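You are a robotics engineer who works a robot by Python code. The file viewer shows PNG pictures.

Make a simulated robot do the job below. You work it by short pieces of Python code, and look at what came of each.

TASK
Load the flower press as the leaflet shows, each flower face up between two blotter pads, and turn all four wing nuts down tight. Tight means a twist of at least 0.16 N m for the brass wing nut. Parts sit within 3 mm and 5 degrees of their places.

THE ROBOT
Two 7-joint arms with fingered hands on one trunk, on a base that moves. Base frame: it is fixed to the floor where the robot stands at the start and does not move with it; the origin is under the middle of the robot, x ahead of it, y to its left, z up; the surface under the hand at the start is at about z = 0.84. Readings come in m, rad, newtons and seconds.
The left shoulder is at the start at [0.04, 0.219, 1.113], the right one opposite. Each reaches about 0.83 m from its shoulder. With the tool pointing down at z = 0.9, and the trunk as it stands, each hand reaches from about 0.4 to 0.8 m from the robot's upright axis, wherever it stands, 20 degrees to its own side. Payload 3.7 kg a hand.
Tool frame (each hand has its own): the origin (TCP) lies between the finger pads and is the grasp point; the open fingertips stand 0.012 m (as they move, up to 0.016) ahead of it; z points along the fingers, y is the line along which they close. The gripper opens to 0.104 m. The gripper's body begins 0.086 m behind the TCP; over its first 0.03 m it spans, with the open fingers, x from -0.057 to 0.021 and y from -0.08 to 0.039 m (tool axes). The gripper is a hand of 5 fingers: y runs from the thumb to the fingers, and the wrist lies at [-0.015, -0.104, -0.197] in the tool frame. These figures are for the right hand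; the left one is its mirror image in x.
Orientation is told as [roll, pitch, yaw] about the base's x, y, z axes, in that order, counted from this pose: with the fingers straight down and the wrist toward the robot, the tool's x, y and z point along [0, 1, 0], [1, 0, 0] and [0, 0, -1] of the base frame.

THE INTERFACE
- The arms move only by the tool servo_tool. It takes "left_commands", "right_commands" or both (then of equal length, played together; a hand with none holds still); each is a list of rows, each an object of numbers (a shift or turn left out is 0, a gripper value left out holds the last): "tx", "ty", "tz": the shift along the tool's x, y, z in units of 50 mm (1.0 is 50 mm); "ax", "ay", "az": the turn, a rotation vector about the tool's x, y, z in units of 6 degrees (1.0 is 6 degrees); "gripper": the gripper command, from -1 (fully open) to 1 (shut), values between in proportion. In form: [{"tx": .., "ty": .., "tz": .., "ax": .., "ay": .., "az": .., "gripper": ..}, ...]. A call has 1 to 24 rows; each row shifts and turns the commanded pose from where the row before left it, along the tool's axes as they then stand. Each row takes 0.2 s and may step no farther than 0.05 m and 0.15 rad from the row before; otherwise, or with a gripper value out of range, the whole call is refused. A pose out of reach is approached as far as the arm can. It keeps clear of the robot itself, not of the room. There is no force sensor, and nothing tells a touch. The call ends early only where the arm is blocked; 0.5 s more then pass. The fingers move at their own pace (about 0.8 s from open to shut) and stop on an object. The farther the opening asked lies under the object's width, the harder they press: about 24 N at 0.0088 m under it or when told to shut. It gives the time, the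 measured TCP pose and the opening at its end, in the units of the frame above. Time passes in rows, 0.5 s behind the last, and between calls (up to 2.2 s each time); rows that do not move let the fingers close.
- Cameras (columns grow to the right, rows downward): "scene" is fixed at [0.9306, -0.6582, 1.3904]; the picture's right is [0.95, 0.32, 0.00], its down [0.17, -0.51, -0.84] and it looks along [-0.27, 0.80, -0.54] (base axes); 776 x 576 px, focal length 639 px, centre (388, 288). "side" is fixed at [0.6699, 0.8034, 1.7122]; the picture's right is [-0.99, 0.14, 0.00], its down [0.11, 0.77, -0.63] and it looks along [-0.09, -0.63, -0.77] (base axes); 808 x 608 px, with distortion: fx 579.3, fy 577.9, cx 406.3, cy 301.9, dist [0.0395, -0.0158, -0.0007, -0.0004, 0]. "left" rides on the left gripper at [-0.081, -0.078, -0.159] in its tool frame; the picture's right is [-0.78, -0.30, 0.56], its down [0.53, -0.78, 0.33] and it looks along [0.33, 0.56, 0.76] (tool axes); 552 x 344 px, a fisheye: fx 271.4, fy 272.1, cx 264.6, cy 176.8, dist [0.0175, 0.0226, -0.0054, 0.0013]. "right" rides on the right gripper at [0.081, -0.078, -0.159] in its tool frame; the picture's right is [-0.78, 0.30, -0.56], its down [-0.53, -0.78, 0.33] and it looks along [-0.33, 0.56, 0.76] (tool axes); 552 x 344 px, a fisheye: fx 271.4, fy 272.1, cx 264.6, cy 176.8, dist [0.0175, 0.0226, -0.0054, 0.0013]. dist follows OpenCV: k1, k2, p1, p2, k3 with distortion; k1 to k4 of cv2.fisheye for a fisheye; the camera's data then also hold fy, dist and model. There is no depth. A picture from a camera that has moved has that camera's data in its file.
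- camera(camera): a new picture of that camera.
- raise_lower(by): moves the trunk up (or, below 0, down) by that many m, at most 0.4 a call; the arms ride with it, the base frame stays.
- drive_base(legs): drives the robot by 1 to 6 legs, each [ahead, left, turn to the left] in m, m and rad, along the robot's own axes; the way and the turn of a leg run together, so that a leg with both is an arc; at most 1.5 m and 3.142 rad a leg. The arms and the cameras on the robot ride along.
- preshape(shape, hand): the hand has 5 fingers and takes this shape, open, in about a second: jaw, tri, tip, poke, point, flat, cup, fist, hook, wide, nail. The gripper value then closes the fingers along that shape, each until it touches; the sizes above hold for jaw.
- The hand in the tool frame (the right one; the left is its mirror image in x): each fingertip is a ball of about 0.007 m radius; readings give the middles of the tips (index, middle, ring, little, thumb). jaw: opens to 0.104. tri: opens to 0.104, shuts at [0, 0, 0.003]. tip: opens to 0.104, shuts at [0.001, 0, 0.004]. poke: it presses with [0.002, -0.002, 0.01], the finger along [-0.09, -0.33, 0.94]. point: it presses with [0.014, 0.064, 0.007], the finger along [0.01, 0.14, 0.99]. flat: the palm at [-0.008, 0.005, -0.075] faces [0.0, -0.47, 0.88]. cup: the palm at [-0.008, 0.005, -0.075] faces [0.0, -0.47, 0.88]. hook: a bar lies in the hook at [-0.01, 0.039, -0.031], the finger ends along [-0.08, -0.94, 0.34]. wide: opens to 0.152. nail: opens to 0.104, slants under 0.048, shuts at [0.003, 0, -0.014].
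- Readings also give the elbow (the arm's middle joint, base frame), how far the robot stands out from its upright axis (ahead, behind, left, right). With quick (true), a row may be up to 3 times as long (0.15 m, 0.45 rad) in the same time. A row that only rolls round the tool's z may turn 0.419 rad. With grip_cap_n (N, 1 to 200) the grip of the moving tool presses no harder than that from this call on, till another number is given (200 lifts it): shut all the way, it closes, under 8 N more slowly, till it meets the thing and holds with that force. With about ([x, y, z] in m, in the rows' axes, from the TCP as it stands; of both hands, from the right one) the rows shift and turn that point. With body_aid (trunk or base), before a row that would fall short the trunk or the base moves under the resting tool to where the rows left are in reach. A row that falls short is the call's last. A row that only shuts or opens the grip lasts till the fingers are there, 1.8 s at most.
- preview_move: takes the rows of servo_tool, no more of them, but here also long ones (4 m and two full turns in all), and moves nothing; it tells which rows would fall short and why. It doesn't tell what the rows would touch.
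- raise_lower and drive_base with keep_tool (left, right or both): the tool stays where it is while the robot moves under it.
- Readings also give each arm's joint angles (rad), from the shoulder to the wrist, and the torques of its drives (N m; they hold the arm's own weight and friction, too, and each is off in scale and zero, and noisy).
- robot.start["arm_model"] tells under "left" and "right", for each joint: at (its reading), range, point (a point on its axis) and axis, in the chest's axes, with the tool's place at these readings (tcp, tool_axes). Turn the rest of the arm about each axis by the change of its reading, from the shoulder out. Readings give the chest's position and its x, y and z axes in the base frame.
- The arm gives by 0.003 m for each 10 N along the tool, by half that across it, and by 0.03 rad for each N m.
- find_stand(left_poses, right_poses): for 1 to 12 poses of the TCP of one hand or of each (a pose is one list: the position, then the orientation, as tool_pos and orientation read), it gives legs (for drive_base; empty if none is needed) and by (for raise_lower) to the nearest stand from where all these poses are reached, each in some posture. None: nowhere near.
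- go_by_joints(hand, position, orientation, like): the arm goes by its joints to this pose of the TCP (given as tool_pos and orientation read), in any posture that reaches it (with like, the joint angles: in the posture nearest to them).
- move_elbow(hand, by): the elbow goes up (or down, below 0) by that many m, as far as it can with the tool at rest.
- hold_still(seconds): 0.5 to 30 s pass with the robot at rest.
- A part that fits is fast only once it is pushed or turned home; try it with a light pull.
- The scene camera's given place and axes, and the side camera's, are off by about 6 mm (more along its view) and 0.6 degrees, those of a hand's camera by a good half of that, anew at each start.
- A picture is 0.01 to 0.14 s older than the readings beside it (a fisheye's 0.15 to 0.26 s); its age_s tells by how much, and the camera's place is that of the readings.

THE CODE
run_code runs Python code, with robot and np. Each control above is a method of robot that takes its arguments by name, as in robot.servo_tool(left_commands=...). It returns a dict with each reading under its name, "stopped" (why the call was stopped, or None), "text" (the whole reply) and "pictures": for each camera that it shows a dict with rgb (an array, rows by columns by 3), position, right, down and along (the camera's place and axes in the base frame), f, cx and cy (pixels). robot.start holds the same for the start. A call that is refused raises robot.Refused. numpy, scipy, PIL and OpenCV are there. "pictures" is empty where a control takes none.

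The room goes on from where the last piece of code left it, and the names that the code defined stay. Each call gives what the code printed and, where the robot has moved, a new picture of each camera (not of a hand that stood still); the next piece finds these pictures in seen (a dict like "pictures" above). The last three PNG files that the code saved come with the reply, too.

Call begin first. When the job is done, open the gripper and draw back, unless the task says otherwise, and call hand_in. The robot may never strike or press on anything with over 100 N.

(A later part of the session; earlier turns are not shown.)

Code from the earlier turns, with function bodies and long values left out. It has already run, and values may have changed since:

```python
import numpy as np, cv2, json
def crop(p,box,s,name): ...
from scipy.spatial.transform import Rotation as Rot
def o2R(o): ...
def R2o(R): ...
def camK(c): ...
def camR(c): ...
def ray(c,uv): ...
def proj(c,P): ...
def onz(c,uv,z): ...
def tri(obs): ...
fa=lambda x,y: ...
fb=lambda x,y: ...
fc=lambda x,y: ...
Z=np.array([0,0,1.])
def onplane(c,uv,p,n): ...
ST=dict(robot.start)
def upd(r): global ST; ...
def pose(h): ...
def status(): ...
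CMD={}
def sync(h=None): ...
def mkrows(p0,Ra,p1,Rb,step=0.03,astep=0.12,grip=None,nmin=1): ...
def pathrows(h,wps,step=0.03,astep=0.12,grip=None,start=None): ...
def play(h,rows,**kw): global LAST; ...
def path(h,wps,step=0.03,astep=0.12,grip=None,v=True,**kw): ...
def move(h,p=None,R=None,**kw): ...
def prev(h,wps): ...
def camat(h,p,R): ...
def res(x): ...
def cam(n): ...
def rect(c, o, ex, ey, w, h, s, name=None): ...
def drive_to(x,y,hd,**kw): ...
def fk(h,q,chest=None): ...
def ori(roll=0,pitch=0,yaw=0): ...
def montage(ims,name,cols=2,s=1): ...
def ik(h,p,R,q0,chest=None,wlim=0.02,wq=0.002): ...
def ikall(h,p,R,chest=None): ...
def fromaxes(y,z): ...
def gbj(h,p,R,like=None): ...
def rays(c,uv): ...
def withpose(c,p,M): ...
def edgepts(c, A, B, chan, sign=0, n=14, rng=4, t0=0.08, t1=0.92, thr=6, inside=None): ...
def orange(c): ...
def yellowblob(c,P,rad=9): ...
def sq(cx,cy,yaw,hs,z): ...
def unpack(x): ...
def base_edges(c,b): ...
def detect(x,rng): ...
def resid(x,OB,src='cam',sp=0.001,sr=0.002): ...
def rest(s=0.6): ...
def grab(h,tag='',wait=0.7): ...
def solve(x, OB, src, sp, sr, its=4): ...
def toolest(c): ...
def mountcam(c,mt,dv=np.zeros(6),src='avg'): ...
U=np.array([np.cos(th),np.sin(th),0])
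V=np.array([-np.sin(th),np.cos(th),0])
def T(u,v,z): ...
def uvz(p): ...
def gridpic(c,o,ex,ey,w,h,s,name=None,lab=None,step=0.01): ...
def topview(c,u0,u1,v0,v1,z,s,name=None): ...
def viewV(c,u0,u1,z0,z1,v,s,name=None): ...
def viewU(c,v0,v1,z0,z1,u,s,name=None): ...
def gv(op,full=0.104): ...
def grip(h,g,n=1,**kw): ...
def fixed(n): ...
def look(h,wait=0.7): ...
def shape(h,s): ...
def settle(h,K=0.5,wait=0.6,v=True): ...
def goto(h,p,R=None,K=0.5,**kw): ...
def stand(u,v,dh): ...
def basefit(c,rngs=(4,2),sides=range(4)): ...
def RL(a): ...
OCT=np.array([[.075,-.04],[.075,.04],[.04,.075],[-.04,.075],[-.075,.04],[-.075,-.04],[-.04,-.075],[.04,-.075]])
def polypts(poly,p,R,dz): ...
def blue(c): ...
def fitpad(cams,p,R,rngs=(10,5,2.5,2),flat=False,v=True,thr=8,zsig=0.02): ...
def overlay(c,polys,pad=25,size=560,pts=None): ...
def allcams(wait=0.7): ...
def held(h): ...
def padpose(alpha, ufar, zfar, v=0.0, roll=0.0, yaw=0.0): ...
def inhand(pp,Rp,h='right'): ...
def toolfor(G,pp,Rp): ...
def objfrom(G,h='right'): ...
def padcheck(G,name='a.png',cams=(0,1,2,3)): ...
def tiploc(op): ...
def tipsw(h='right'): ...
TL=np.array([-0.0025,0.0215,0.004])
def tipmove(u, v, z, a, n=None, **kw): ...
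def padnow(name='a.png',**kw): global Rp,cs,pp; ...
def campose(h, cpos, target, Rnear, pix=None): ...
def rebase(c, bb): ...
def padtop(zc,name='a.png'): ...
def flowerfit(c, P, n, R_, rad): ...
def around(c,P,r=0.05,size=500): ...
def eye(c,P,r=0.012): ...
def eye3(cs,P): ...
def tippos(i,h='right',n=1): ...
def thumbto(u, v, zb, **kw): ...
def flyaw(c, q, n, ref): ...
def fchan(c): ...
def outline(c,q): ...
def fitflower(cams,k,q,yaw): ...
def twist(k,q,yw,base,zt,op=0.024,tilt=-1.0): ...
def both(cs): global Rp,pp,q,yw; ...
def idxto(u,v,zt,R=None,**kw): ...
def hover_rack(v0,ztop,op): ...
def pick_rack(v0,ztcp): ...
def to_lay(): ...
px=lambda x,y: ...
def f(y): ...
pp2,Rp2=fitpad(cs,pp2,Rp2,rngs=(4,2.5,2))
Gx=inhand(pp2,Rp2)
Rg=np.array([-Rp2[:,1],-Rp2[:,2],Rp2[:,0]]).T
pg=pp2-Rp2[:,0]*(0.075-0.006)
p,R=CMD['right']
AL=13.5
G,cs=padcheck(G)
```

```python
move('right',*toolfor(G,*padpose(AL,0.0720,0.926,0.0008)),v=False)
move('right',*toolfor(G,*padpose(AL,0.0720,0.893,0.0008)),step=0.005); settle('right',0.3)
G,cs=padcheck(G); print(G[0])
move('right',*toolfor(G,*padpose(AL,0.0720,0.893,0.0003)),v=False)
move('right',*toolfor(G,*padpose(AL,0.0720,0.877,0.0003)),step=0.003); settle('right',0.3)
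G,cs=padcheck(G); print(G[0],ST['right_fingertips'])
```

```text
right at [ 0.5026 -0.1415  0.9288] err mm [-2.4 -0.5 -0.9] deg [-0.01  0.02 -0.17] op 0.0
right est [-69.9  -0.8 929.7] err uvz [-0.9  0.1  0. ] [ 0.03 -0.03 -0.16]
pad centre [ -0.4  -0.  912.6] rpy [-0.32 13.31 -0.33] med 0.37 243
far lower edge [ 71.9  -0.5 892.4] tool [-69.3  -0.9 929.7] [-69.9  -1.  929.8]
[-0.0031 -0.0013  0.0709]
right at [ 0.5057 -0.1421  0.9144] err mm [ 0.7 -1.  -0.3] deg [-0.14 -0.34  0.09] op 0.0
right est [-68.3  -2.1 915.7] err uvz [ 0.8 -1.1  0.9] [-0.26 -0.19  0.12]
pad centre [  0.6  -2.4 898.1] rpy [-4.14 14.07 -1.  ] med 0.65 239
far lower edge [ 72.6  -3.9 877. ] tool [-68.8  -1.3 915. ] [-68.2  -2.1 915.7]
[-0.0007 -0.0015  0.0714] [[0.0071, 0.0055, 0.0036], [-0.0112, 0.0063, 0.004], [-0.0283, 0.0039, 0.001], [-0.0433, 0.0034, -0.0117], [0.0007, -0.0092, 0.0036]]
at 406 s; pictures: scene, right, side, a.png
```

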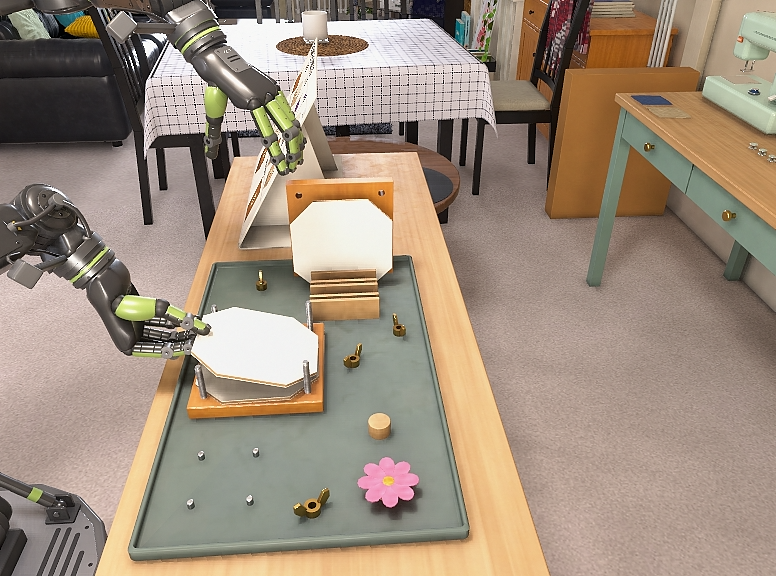

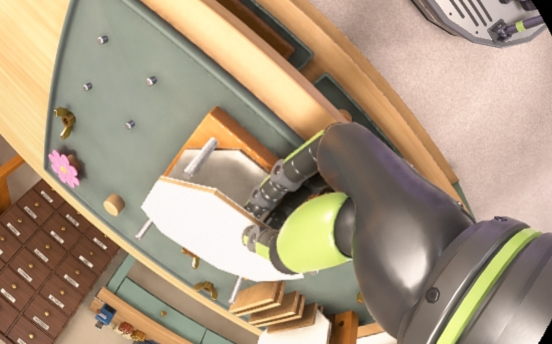

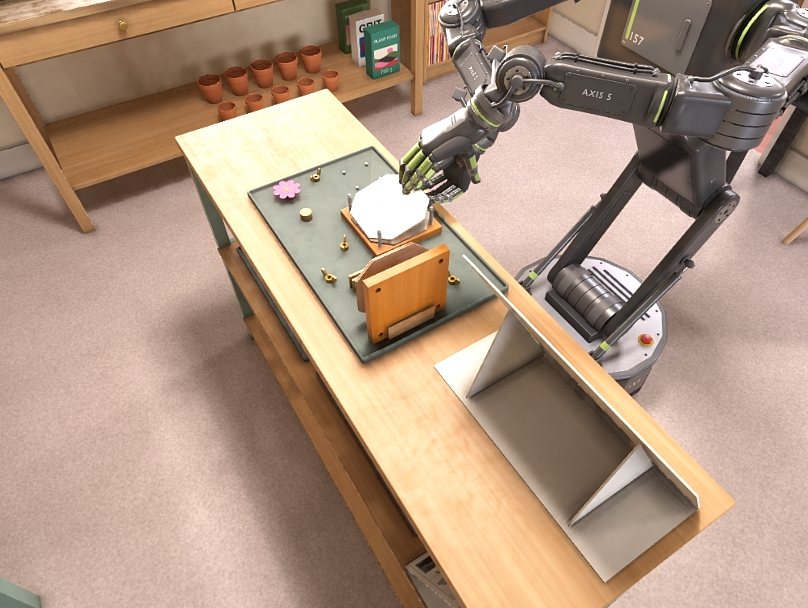

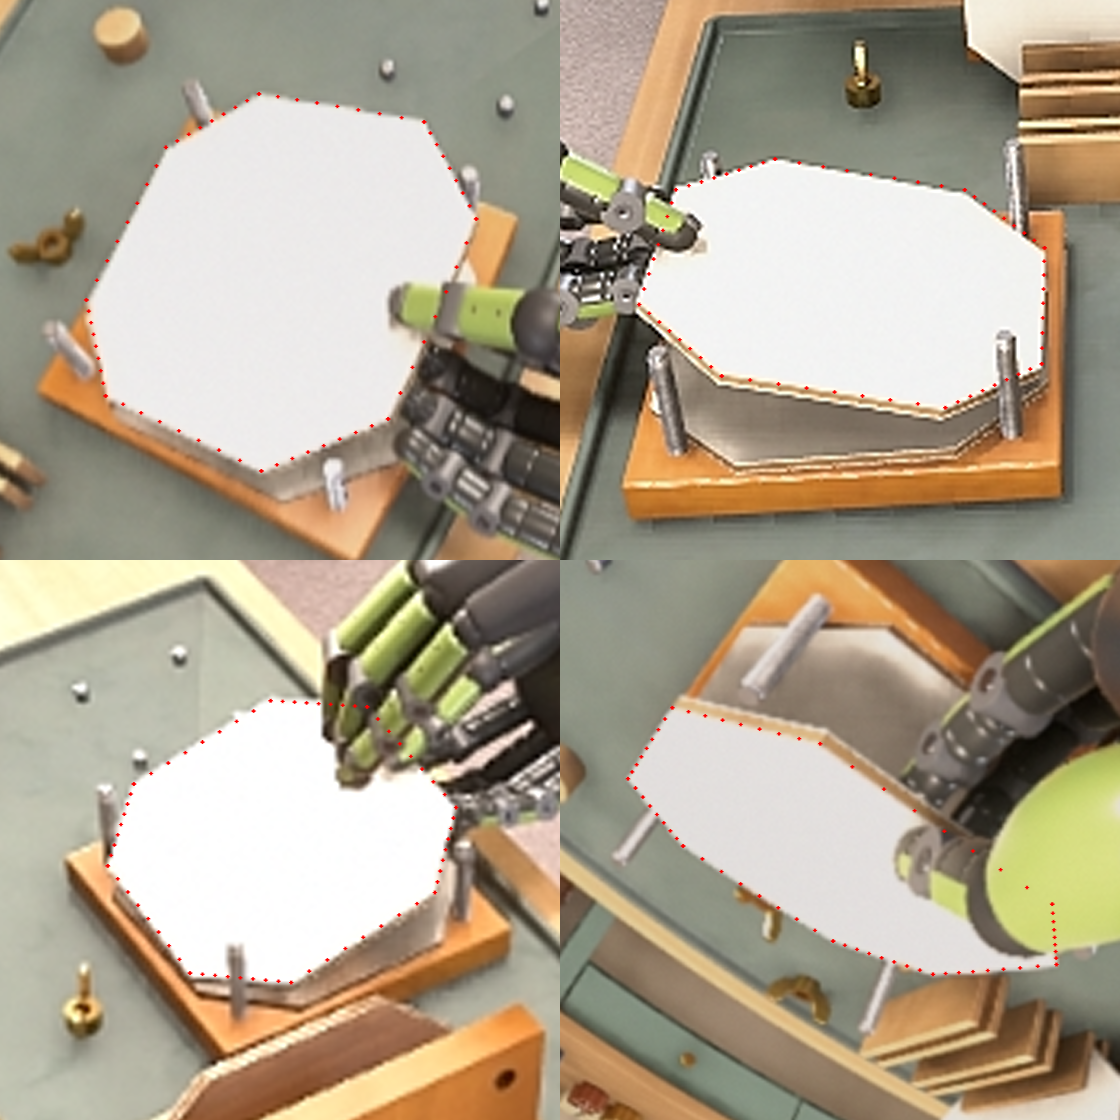

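```python
move('right',*toolfor(G,*padpose(AL,0.0720,0.878,-0.0003)),step=0.002,astep=0.02); settle('right',0.3)
G,cs=padcheck(G); print(G[0],ST['right_fingertips'])
```

```text
right at [ 0.5042 -0.1404  0.9161] err mm [0.1 0.4 1.5] deg [-0.24  0.07 -0.06] op 0.0
right est [-68.4  -0.3 916. ] err uvz [1.4 0.1 1.4] [-0.16  0.16  0.03]
pad centre [ -0.1  -0.1 897.3] rpy [-0.72 15.05 -0.55] med 0.78 242
far lower edge [ 71.6  -0.8 874.9] tool [-69.4  -0.4 915. ] [-68.3  -0.4 916. ]
[-0.001  -0.      0.0715] [[0.0071, 0.0055, 0.0036], [-0.0112, 0.0063, 0.004], [-0.0272, 0.0052, 0.0013], [-0.0433, 0.0034, -0.0117], [0.0007, -0.0092, 0.0036]]
at 408 s; pictures: scene, right, side, a.png
```

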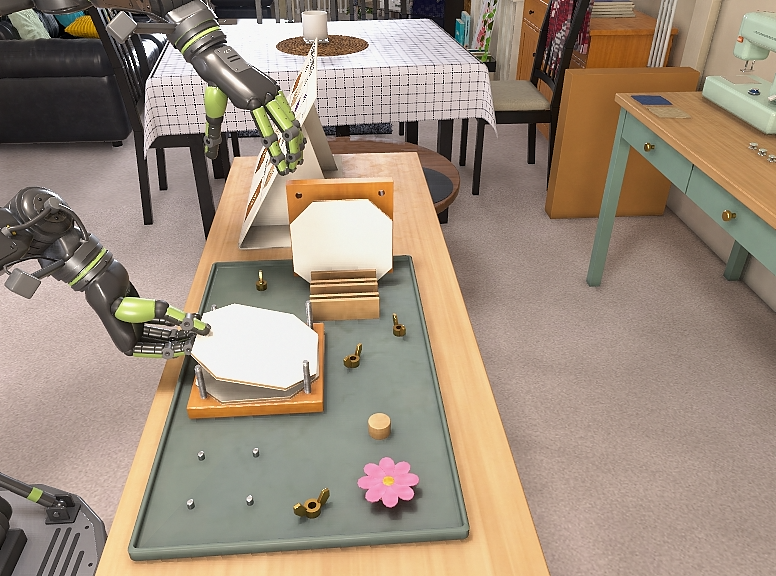

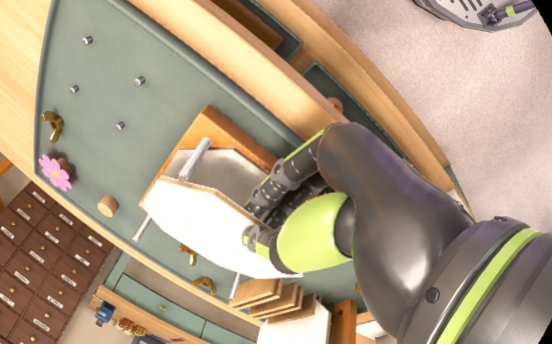

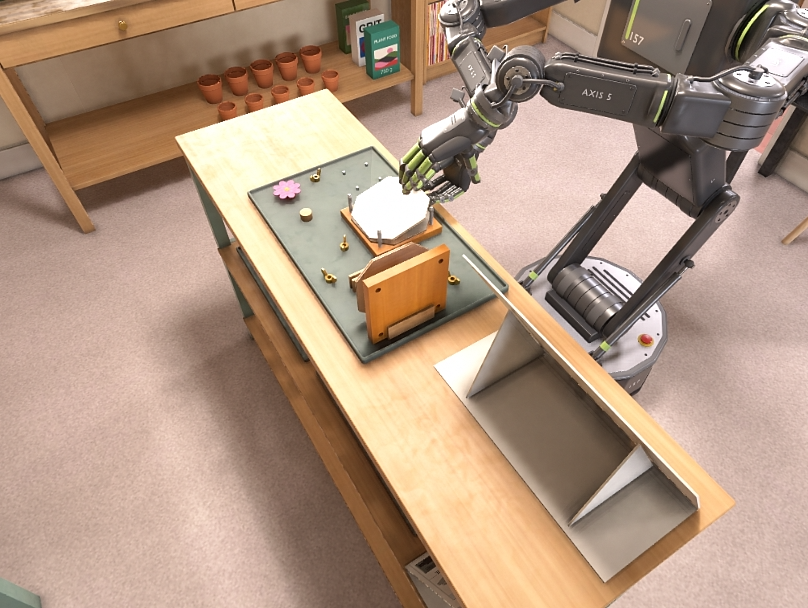

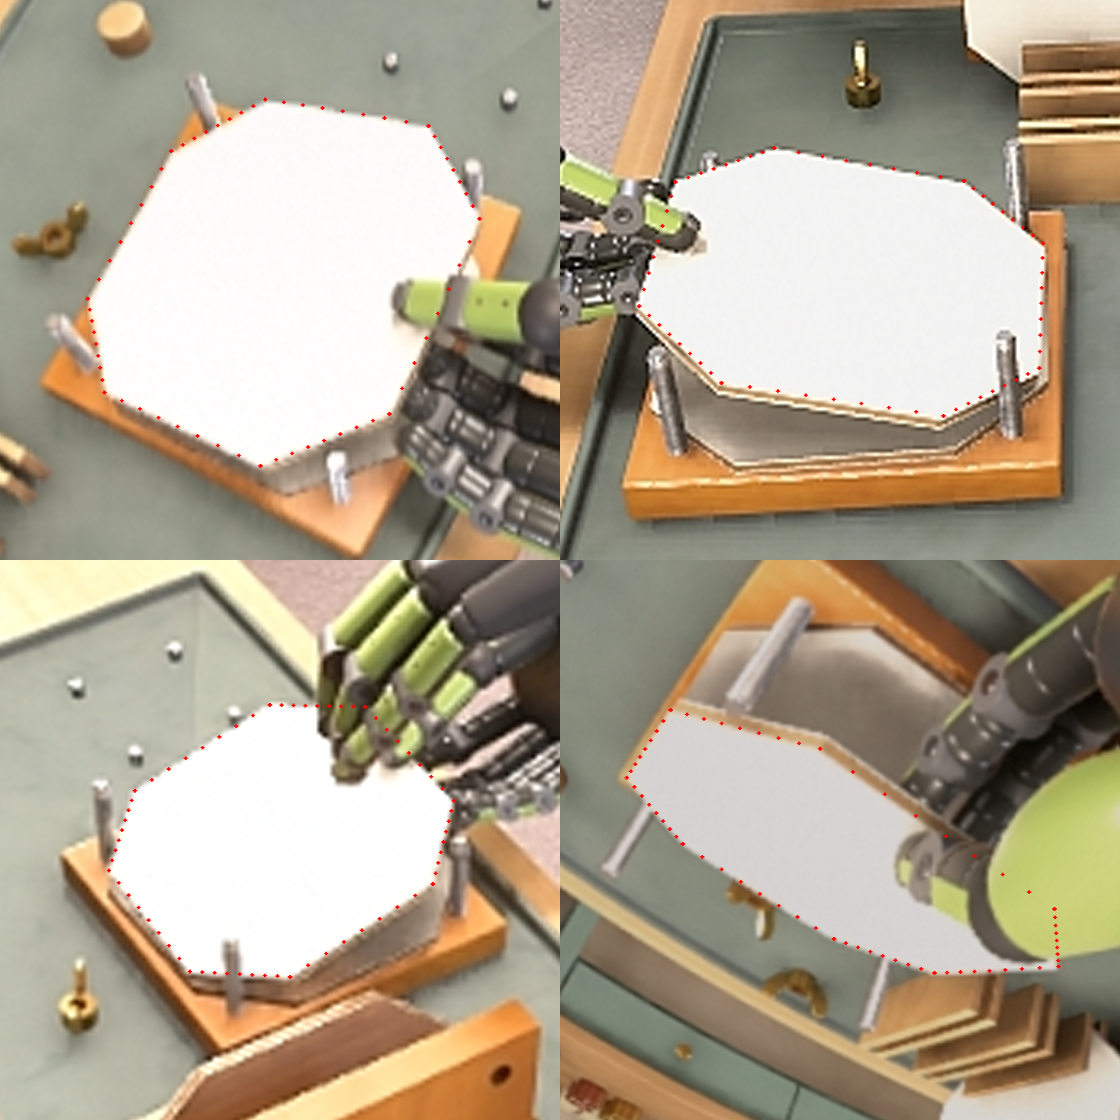

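```python
def open_under():
    pt,Rt=CMD['right']; tipw=pt+Rt@tiploc(0.006); print('tip',uvz(tipw))
    R1=RL(13); rows=[]; p_,R_=pt,Rt
    for k,op in enumerate([0.004,0.008,0.012,0.017,0.022,0.028]):
        f=max(0,(k-1)/4); Rk=Rt@Rot.from_rotvec(f*Rot.from_matrix(Rt.T@R1).as_rotvec()).as_matrix()
        pk=tipw-Rk@tiploc(max(op,0.006)); rows+=mkrows(p_,R_,pk,Rk,grip=gv(op),nmin=2); p_,R_=pk,Rk
    play('right',rows); CMD['right']=(p_,R_)
move('right',*toolfor(G,*padpose(14,0.0720,0.8728,0.0)),step=0.002,astep=0.02)
pp,Rp=objfrom(G); open_under(); padnow(); print(tipsw().round(1))
```

```text
right at [ 0.5045 -0.1418  0.9113] err mm [ 0.1 -0.5  1. ] deg [-0.24 -0.    0.09] op 0.0002
tip [-0.0681  0.0009  0.8995]
pad centre [ -0.2  -0.2 892.5] rpy [-0.22 13.    0.52] med 0.62 236
far lower edge [ 72.2   0.4 872.7] near [-74.   -0.9 906.5] tip [-68.2   0.9 899. ] [-68.3   0.7 899.3]
[[-67.8  -7.7 899.9]
 [-68.1   9.5 899.1]
 [-71.5  26.1 899.5]
 [-84.3  40.9 901.1]
 [-59.1  -0.6 942. ]]
at 412 s; pictures: scene, right, side, a.png
```

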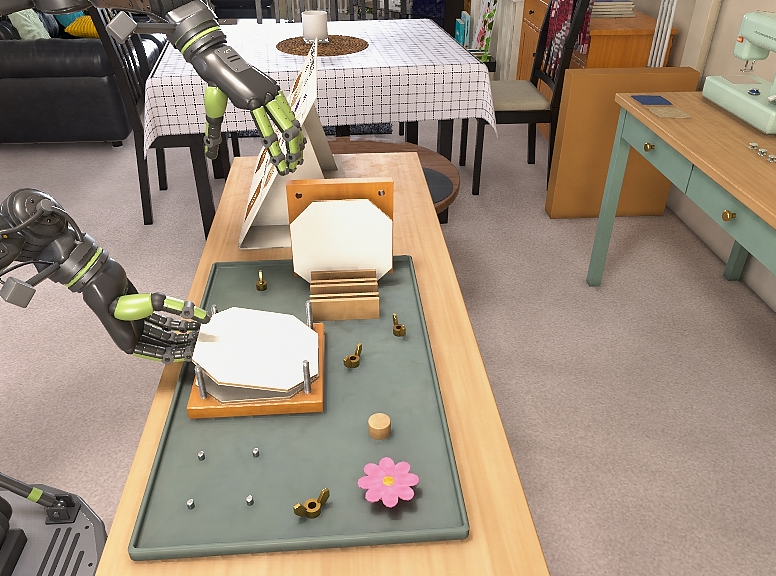

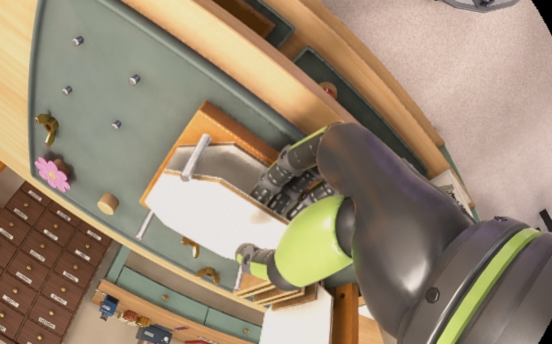

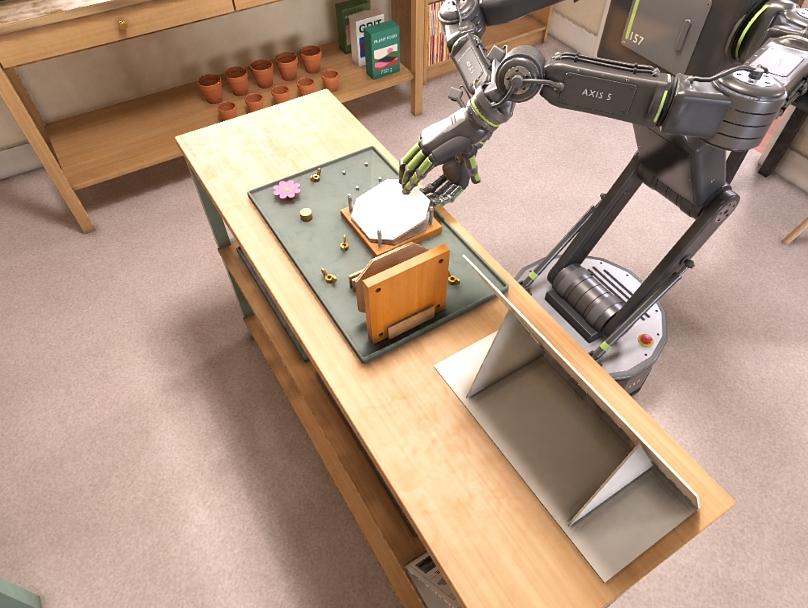

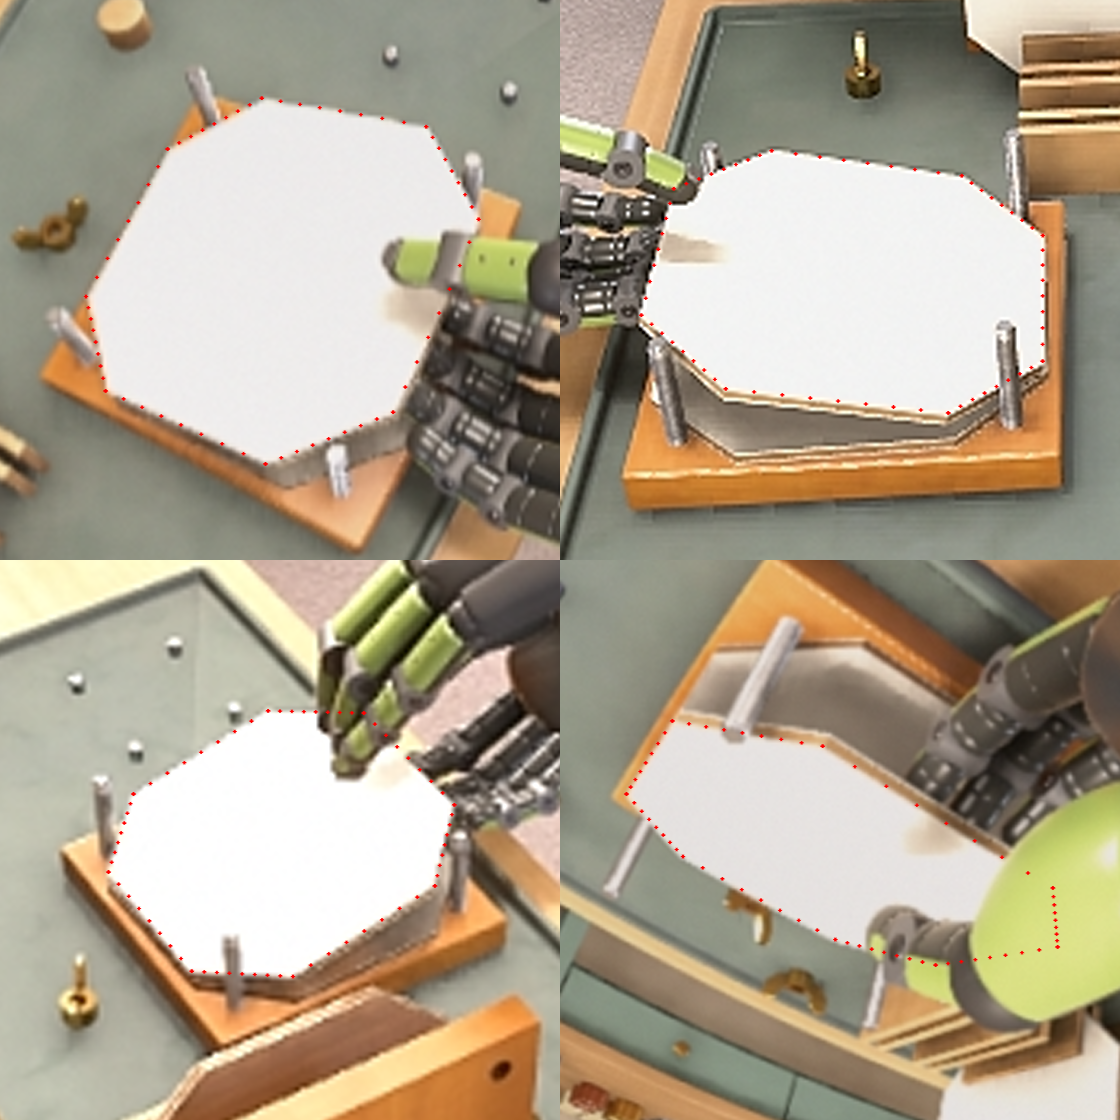

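```python
tipmove(-0.0720,0.0015,0.8840,38)
pp,Rp=padpose(7,0.0745,0.873); padnow('b.png')
tipmove(-0.0755,0.0015,0.8840,38); padnow('b.png',rngs=(5,2.5,2))
```

```text
right at [ 0.5128 -0.1387  0.903 ] err mm [ 1.3 -0.5 -0.4] deg [-0.08  0.   -0.07] op 0.027
pad centre [  2.1  -0.5 884.3] rpy [-0.17  6.88  0.11] med 0.57 245
far lower edge [ 76.2  -0.3 872.3] near [-72.7  -0.6 890.3] tip [-72.    1.5 884. ] [-71.3   1.1 883.9]
right at [ 0.5086 -0.1403  0.9029] err mm [ 0.3 -0.7 -0.5] deg [ 0.08 -0.18 -0.03] op 0.027
pad centre [  0.7  -1.  884.4] rpy [-0.1   6.77  0.59] med 0.61 240
far lower edge [ 74.9  -0.2 872.5] near [-74.1  -1.7 890.2] tip [-75.5   1.5 884. ] [-74.3   0.  883.7]
at 418 s; pictures: scene, right, side, b.png
```

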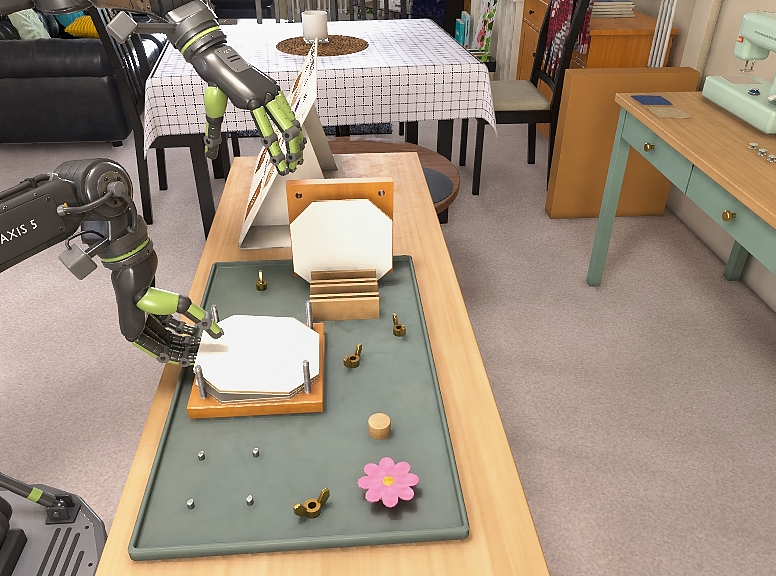

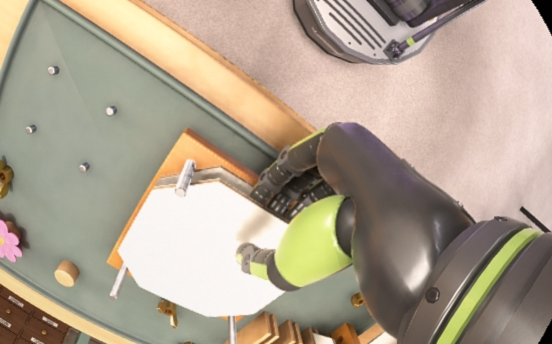

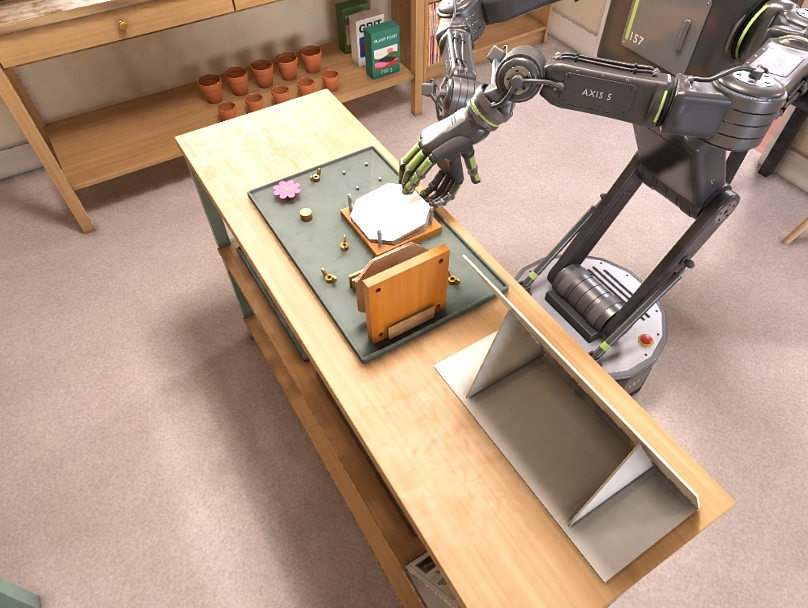

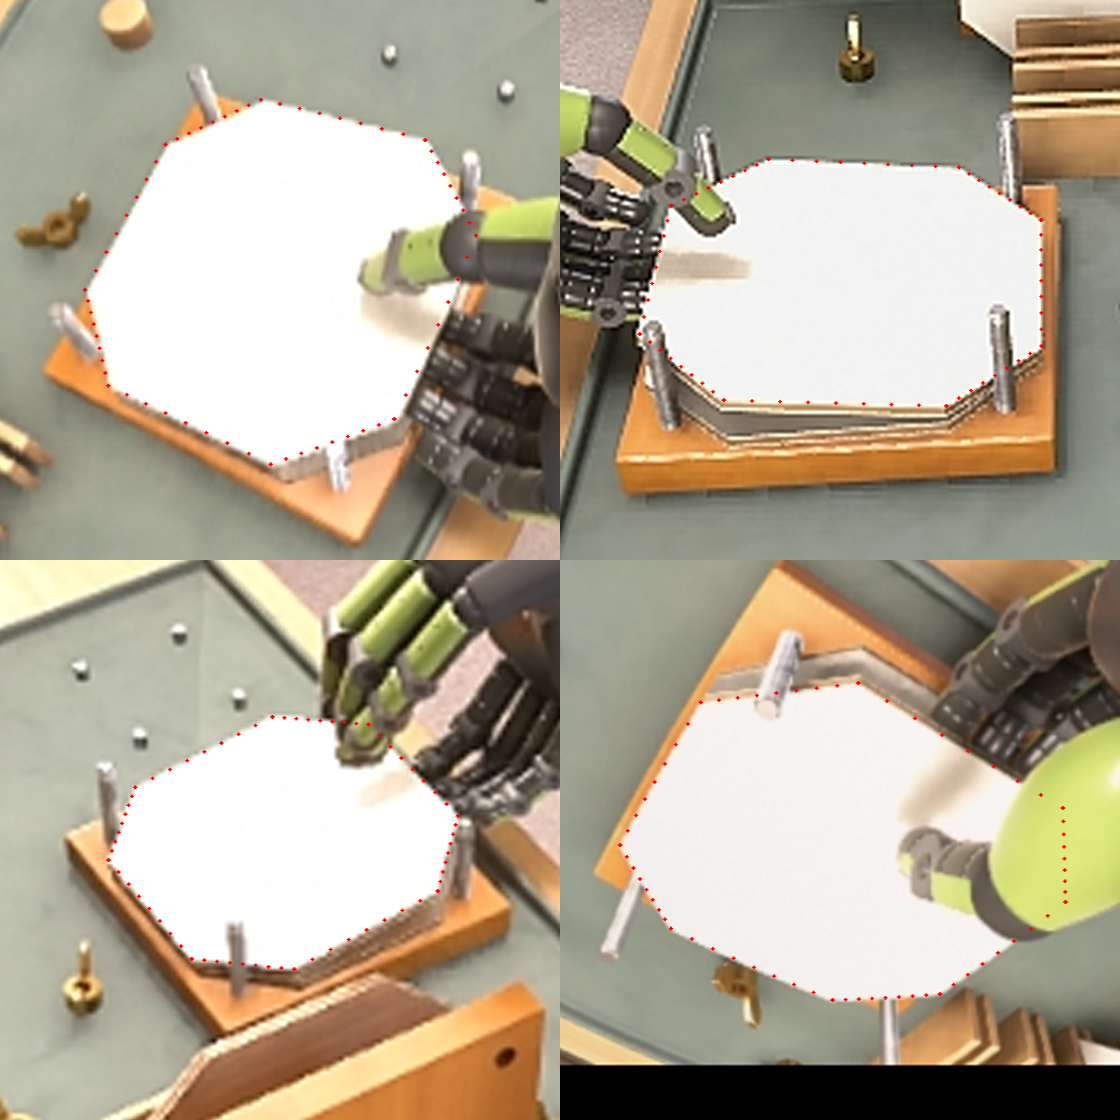

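```python
tipmove(-0.0785,0.0033,0.8835,38); padnow('b.png',rngs=(5,2.5,2))
if np.degrees(np.arccos(Rp[2,2]))>4 and abs(uvz(pp)[1])<0.0012:
    tipmove(-0.0885,0.0033,0.8830,38,n=1); pp,Rp=padpose(0,0.075,0.875); padnow('b.png',rngs=(5,2.5,2))
```

```text
right at [ 0.506  -0.1392  0.9016] err mm [ 1.1 -0.  -1.3] deg [ 0.06 -0.13  0.08] op 0.027
pad centre [ -0.1   0.5 883.8] rpy [ 0.07  6.42 -0.09] med 0.6 240
far lower edge [ 74.    0.4 872.4] near [-75.    0.6 889.2] tip [-78.5   3.3 883.5] [-77.4   3.3 883.1]
right at [ 0.496  -0.1443  0.9014] err mm [ 0.3 -1.1 -1. ] deg [ 0.03 -0.08  0.02] op 0.027
pad centre [  0.3   0.6 877.4] rpy [-0.14  0.23 -0.2 ] med 0.54 242
far lower edge [ 75.3   0.3 874.1] near [-74.7   0.8 874.7] tip [-88.5   3.3 883. ] [-87.6   3.4 882.6]
at 420 s; pictures: scene, right, side, b.png
```

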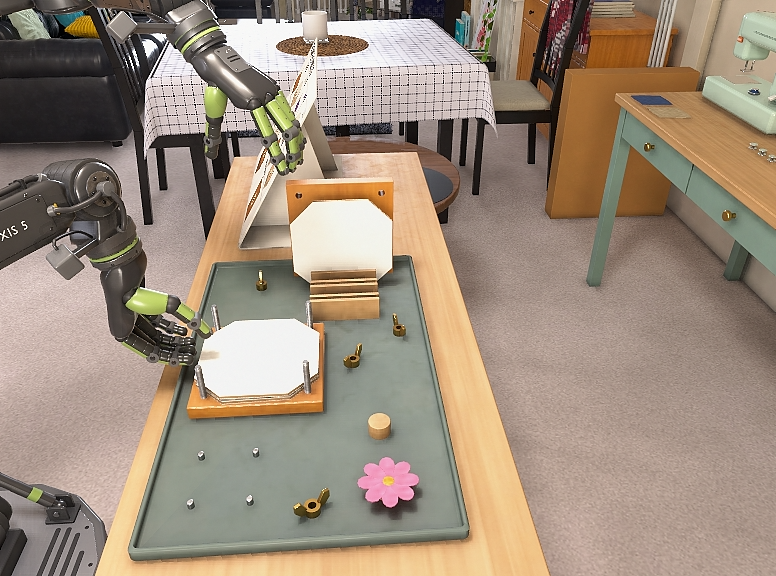

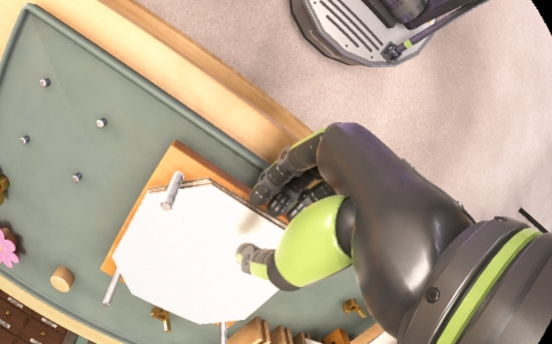

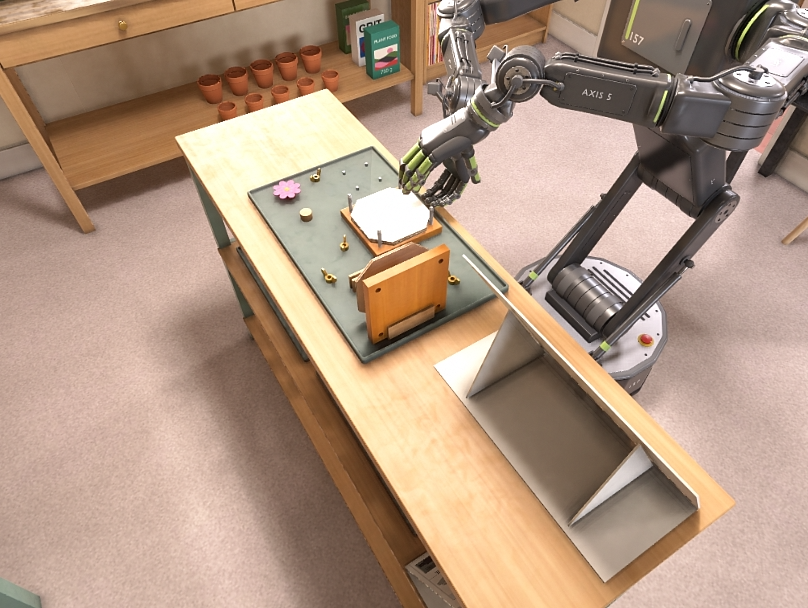

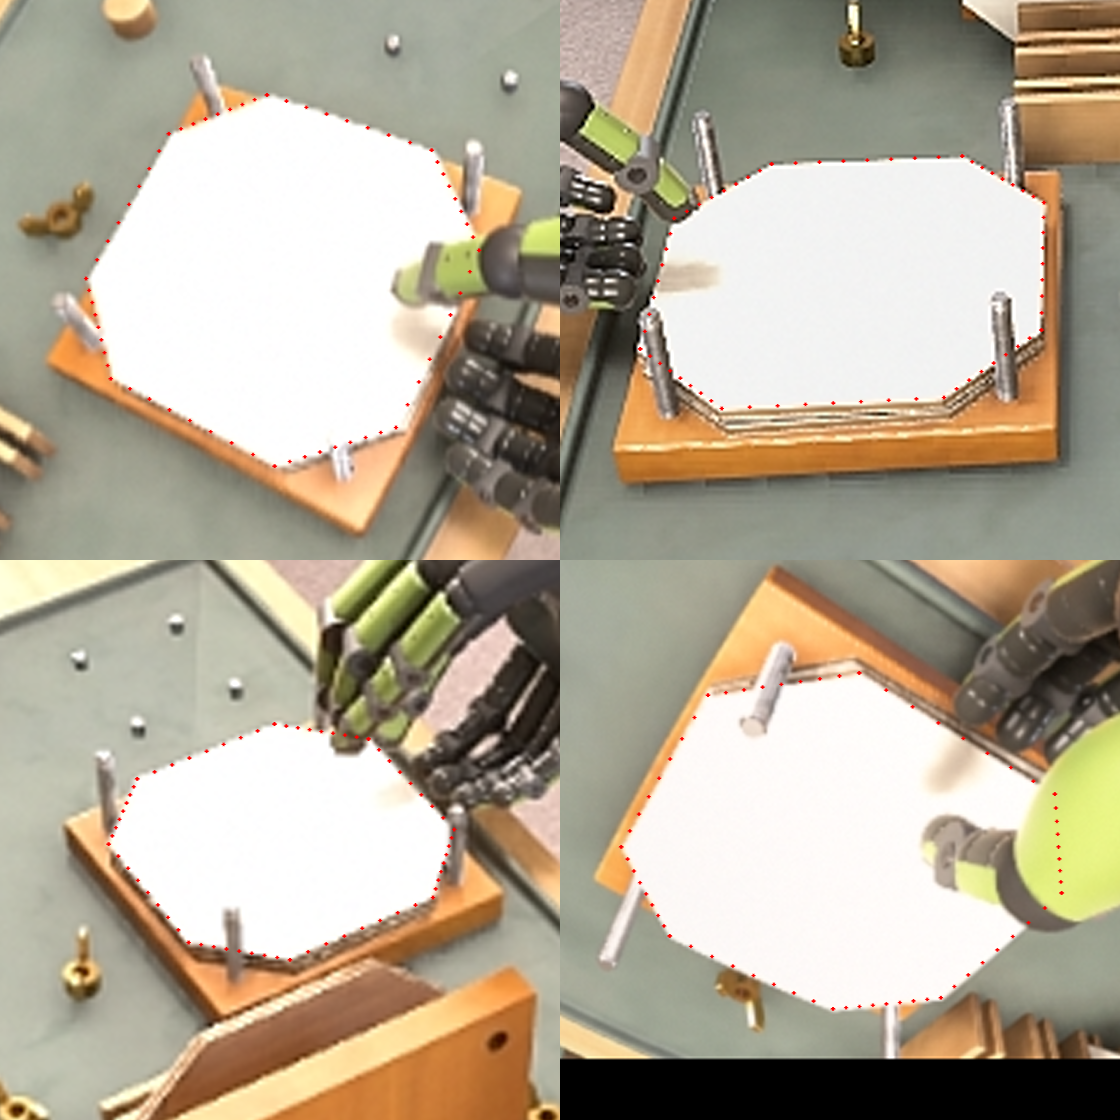

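```python
def leave_lay():
    tipmove(-0.094,0.003,uvz(CMD['right'][0]+CMD['right'][1]@TL)[2]+0.004,38)
    p,R=CMD['right']; path('right',[(p-0.01*U+0.08*Z,R),(T(-0.06,-0.12,1.03),R)],v=False)
leave_lay()
path('right',[(T(-0.06,-0.12,1.05),fromaxes(V,-Z)),(T(-0.08,-0.06,1.04),ori(0,0,0))],v=False)
move('left',T(-0.17,0.24,1.13),ori(0,0,-30),v=False)
stand(-0.50,0.05,0)
c,pp,Rp=padtop(0.8774)
move('right',T(0.10,-0.17,0.99),ori(0,0,0),v=False)
shape('right','tri'); grip('right',gv(0.076),n=2)
FP=T(0.149,-0.2041,0.867); RP=ori(0,0,0)
cr=goto('right',FP+Z*0.03,RP); print(ST['right_opening'],ST['right_fingertips'])
print(uvz(onz(cr,eye(cr,FP),0.867)))
```

```text
right at [ 0.4916 -0.1472  0.9044] err mm [ 0.8 -1.6 -2. ] deg [-0.01  0.03 -0.03] op 0.027
base [-0.4986  0.0496  0.    ] -0.4690926298411693 None
right est [ 32.3 -85.4 960.3] err uvz [ 0.4 -0.6  0. ] [ 0.08 -0.11 -0.25]
base offset mm [0.9 0.8] deg -0.33 edges [(0, 11), (1, 4), (2, 5), (3, 12)] med 0.73
pad centre [ -0.9  -0.7 877.9] rpy [ 0.    0.   -0.14] med 0.08 70
tri 0.1019 [ 0.0089  0.0586  0.0034 -0.0083  0.0586  0.0041 -0.0246 -0.0073 -0.052  -0.0359 -0.0079 -0.058  -0.0005 -0.058   0.0018]
opening 0.0739 [ 0.0099  0.0453  0.0036 -0.0093  0.045   0.0041 -0.0245 -0.0073 -0.0538 -0.0367 -0.0081 -0.0621 -0.0003 -0.0453  0.0029]
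right est [ 149.  -203.7  896.7] err uvz [-0.   0.4 -0.3] [-0.18 -0.1  -0.11]
0.075 [[0.0099, 0.0453, 0.0036], [-0.0093, 0.045, 0.0041], [-0.0245, -0.0073, -0.0538], [-0.0367, -0.0081, -0.0621], [0.0004, -0.046, 0.0022]]
[ 0.1486 -0.2039  0.867 ]
at 446 s; pictures: scene, right, left, side, a.png
```

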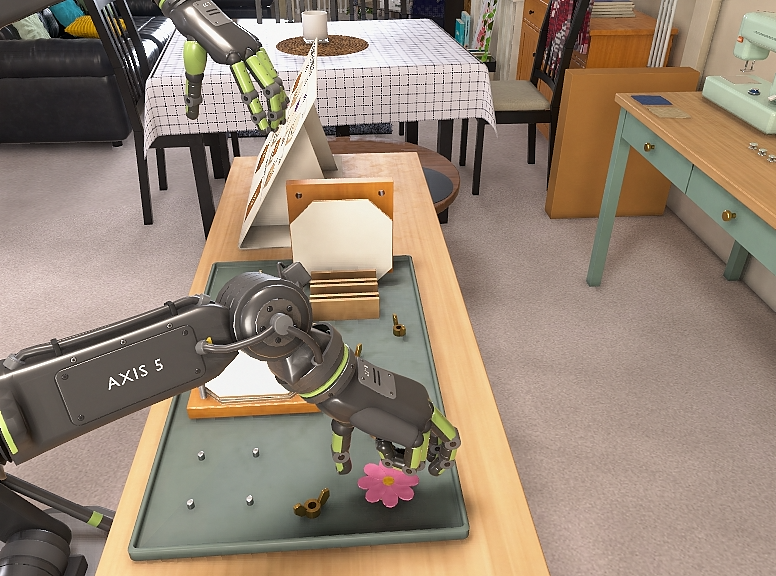

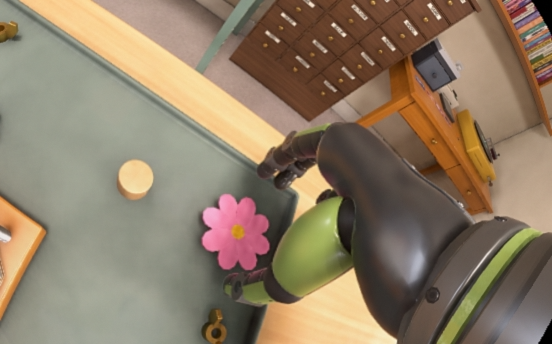

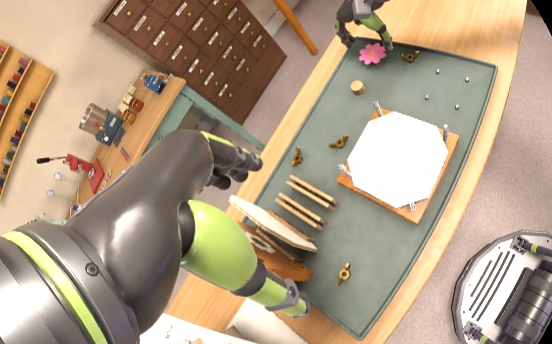

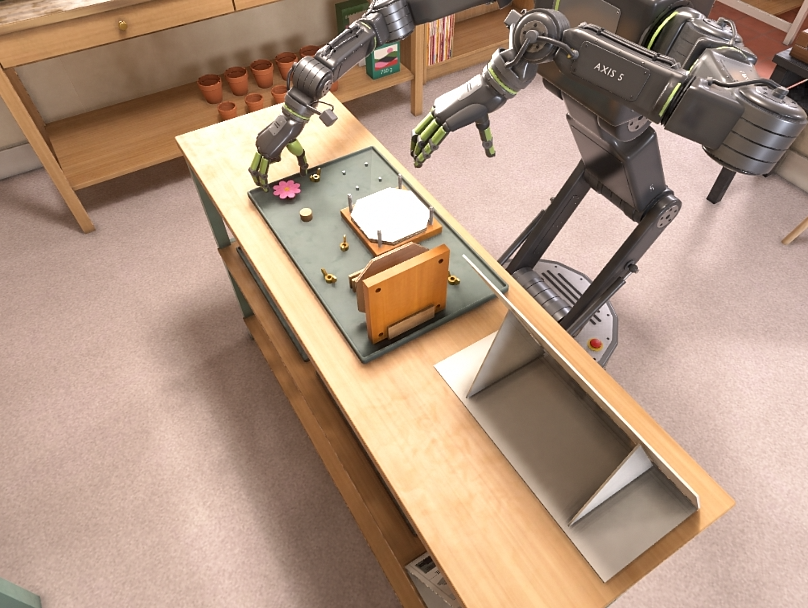

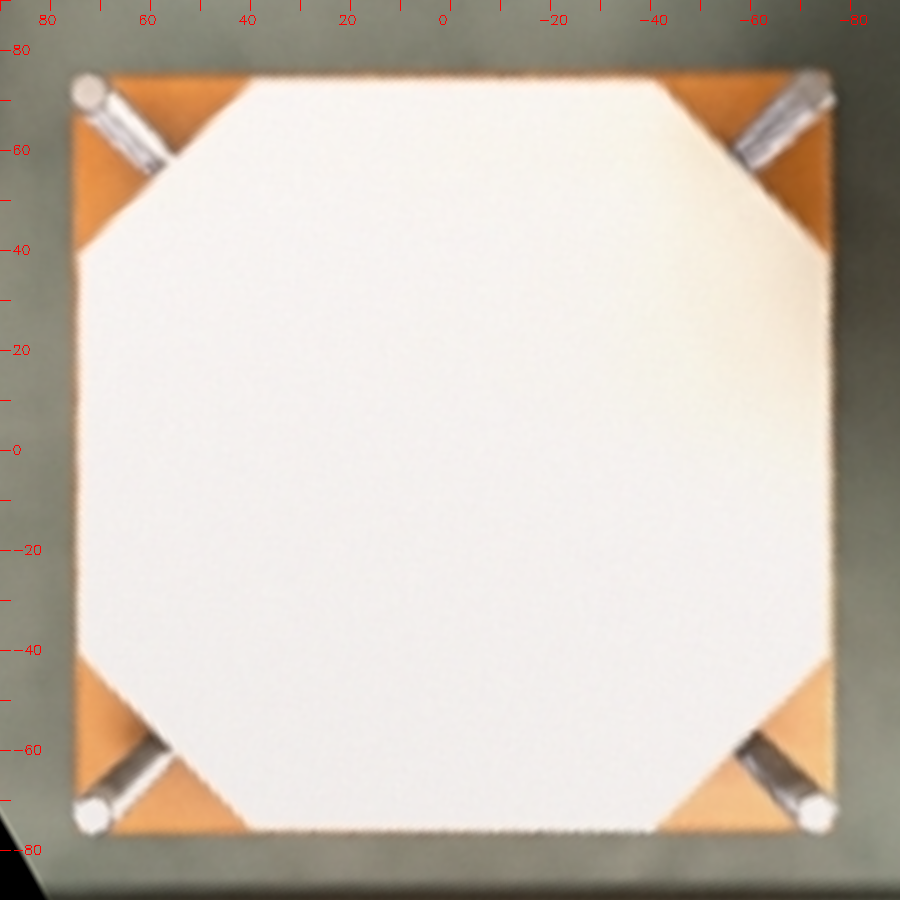

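```python
RP=ori(0,0,-45); FP=T(0.1489,-0.2040,0.867)
goto('right',FP+Z*0.025,RP)
move('right',FP+Z*0.000,RP,step=0.005); settle('right',0.4); move('right',FP+Z*0.000,RP)
grip('right',gv(0.067),n=3)
grip('right',gv(0.0585),grip_cap_n=1.5); rest(1.0); print(ST['right_opening'],ST['right_fingertips'])
cs=allcams(); q=eye3(cs,FP); pt,Rt=CMD['right']; print(Rt.T@(q-pt))
montage([around(c,q,0.06) for c in cs],'a.png')
```

```text
right est [ 148.9 -203.5  891.7] err uvz [-0.   0.5 -0.3] [ 0.02 -0.09  0.1 ]
right at [ 0.7858 -0.2406  0.8656] err mm [-0.  -0.3 -1.4] deg [0.   0.   0.07] op 0.075
right est [ 148.6 -203.7  866.1] err uvz [-0.3  0.3 -0.9] [ 0.01 -0.1   0.04]
right at [ 0.7855 -0.24    0.8666] err mm [-0.3  0.3 -0.4] deg [ 0.11 -0.04  0.07] op 0.075
opening 0.0679 [ 0.0085  0.0398  0.0033 -0.009   0.0404  0.0039 -0.0245 -0.0073 -0.0538 -0.0359 -0.009  -0.0621 -0.0005 -0.0409  0.0032]
opening 0.0594 [ 0.0081  0.0375  0.0044 -0.0093  0.0364  0.004  -0.025  -0.0065 -0.0558 -0.0362 -0.0077 -0.0626 -0.0003 -0.0371  0.0029]
0.057 [[0.0076, 0.0359, 0.0047], [-0.0087, 0.0342, 0.0037], [-0.0249, -0.0064, -0.0575], [-0.0356, -0.0082, -0.0631], [0.0002, -0.0366, 0.0029]]
eye [ 149.4 -207.9  865.7] ['side', 'right'] [0. 0.]
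[-0.0024  0.0031  0.0013]
at 457 s; pictures: scene, right, side, a.png
```

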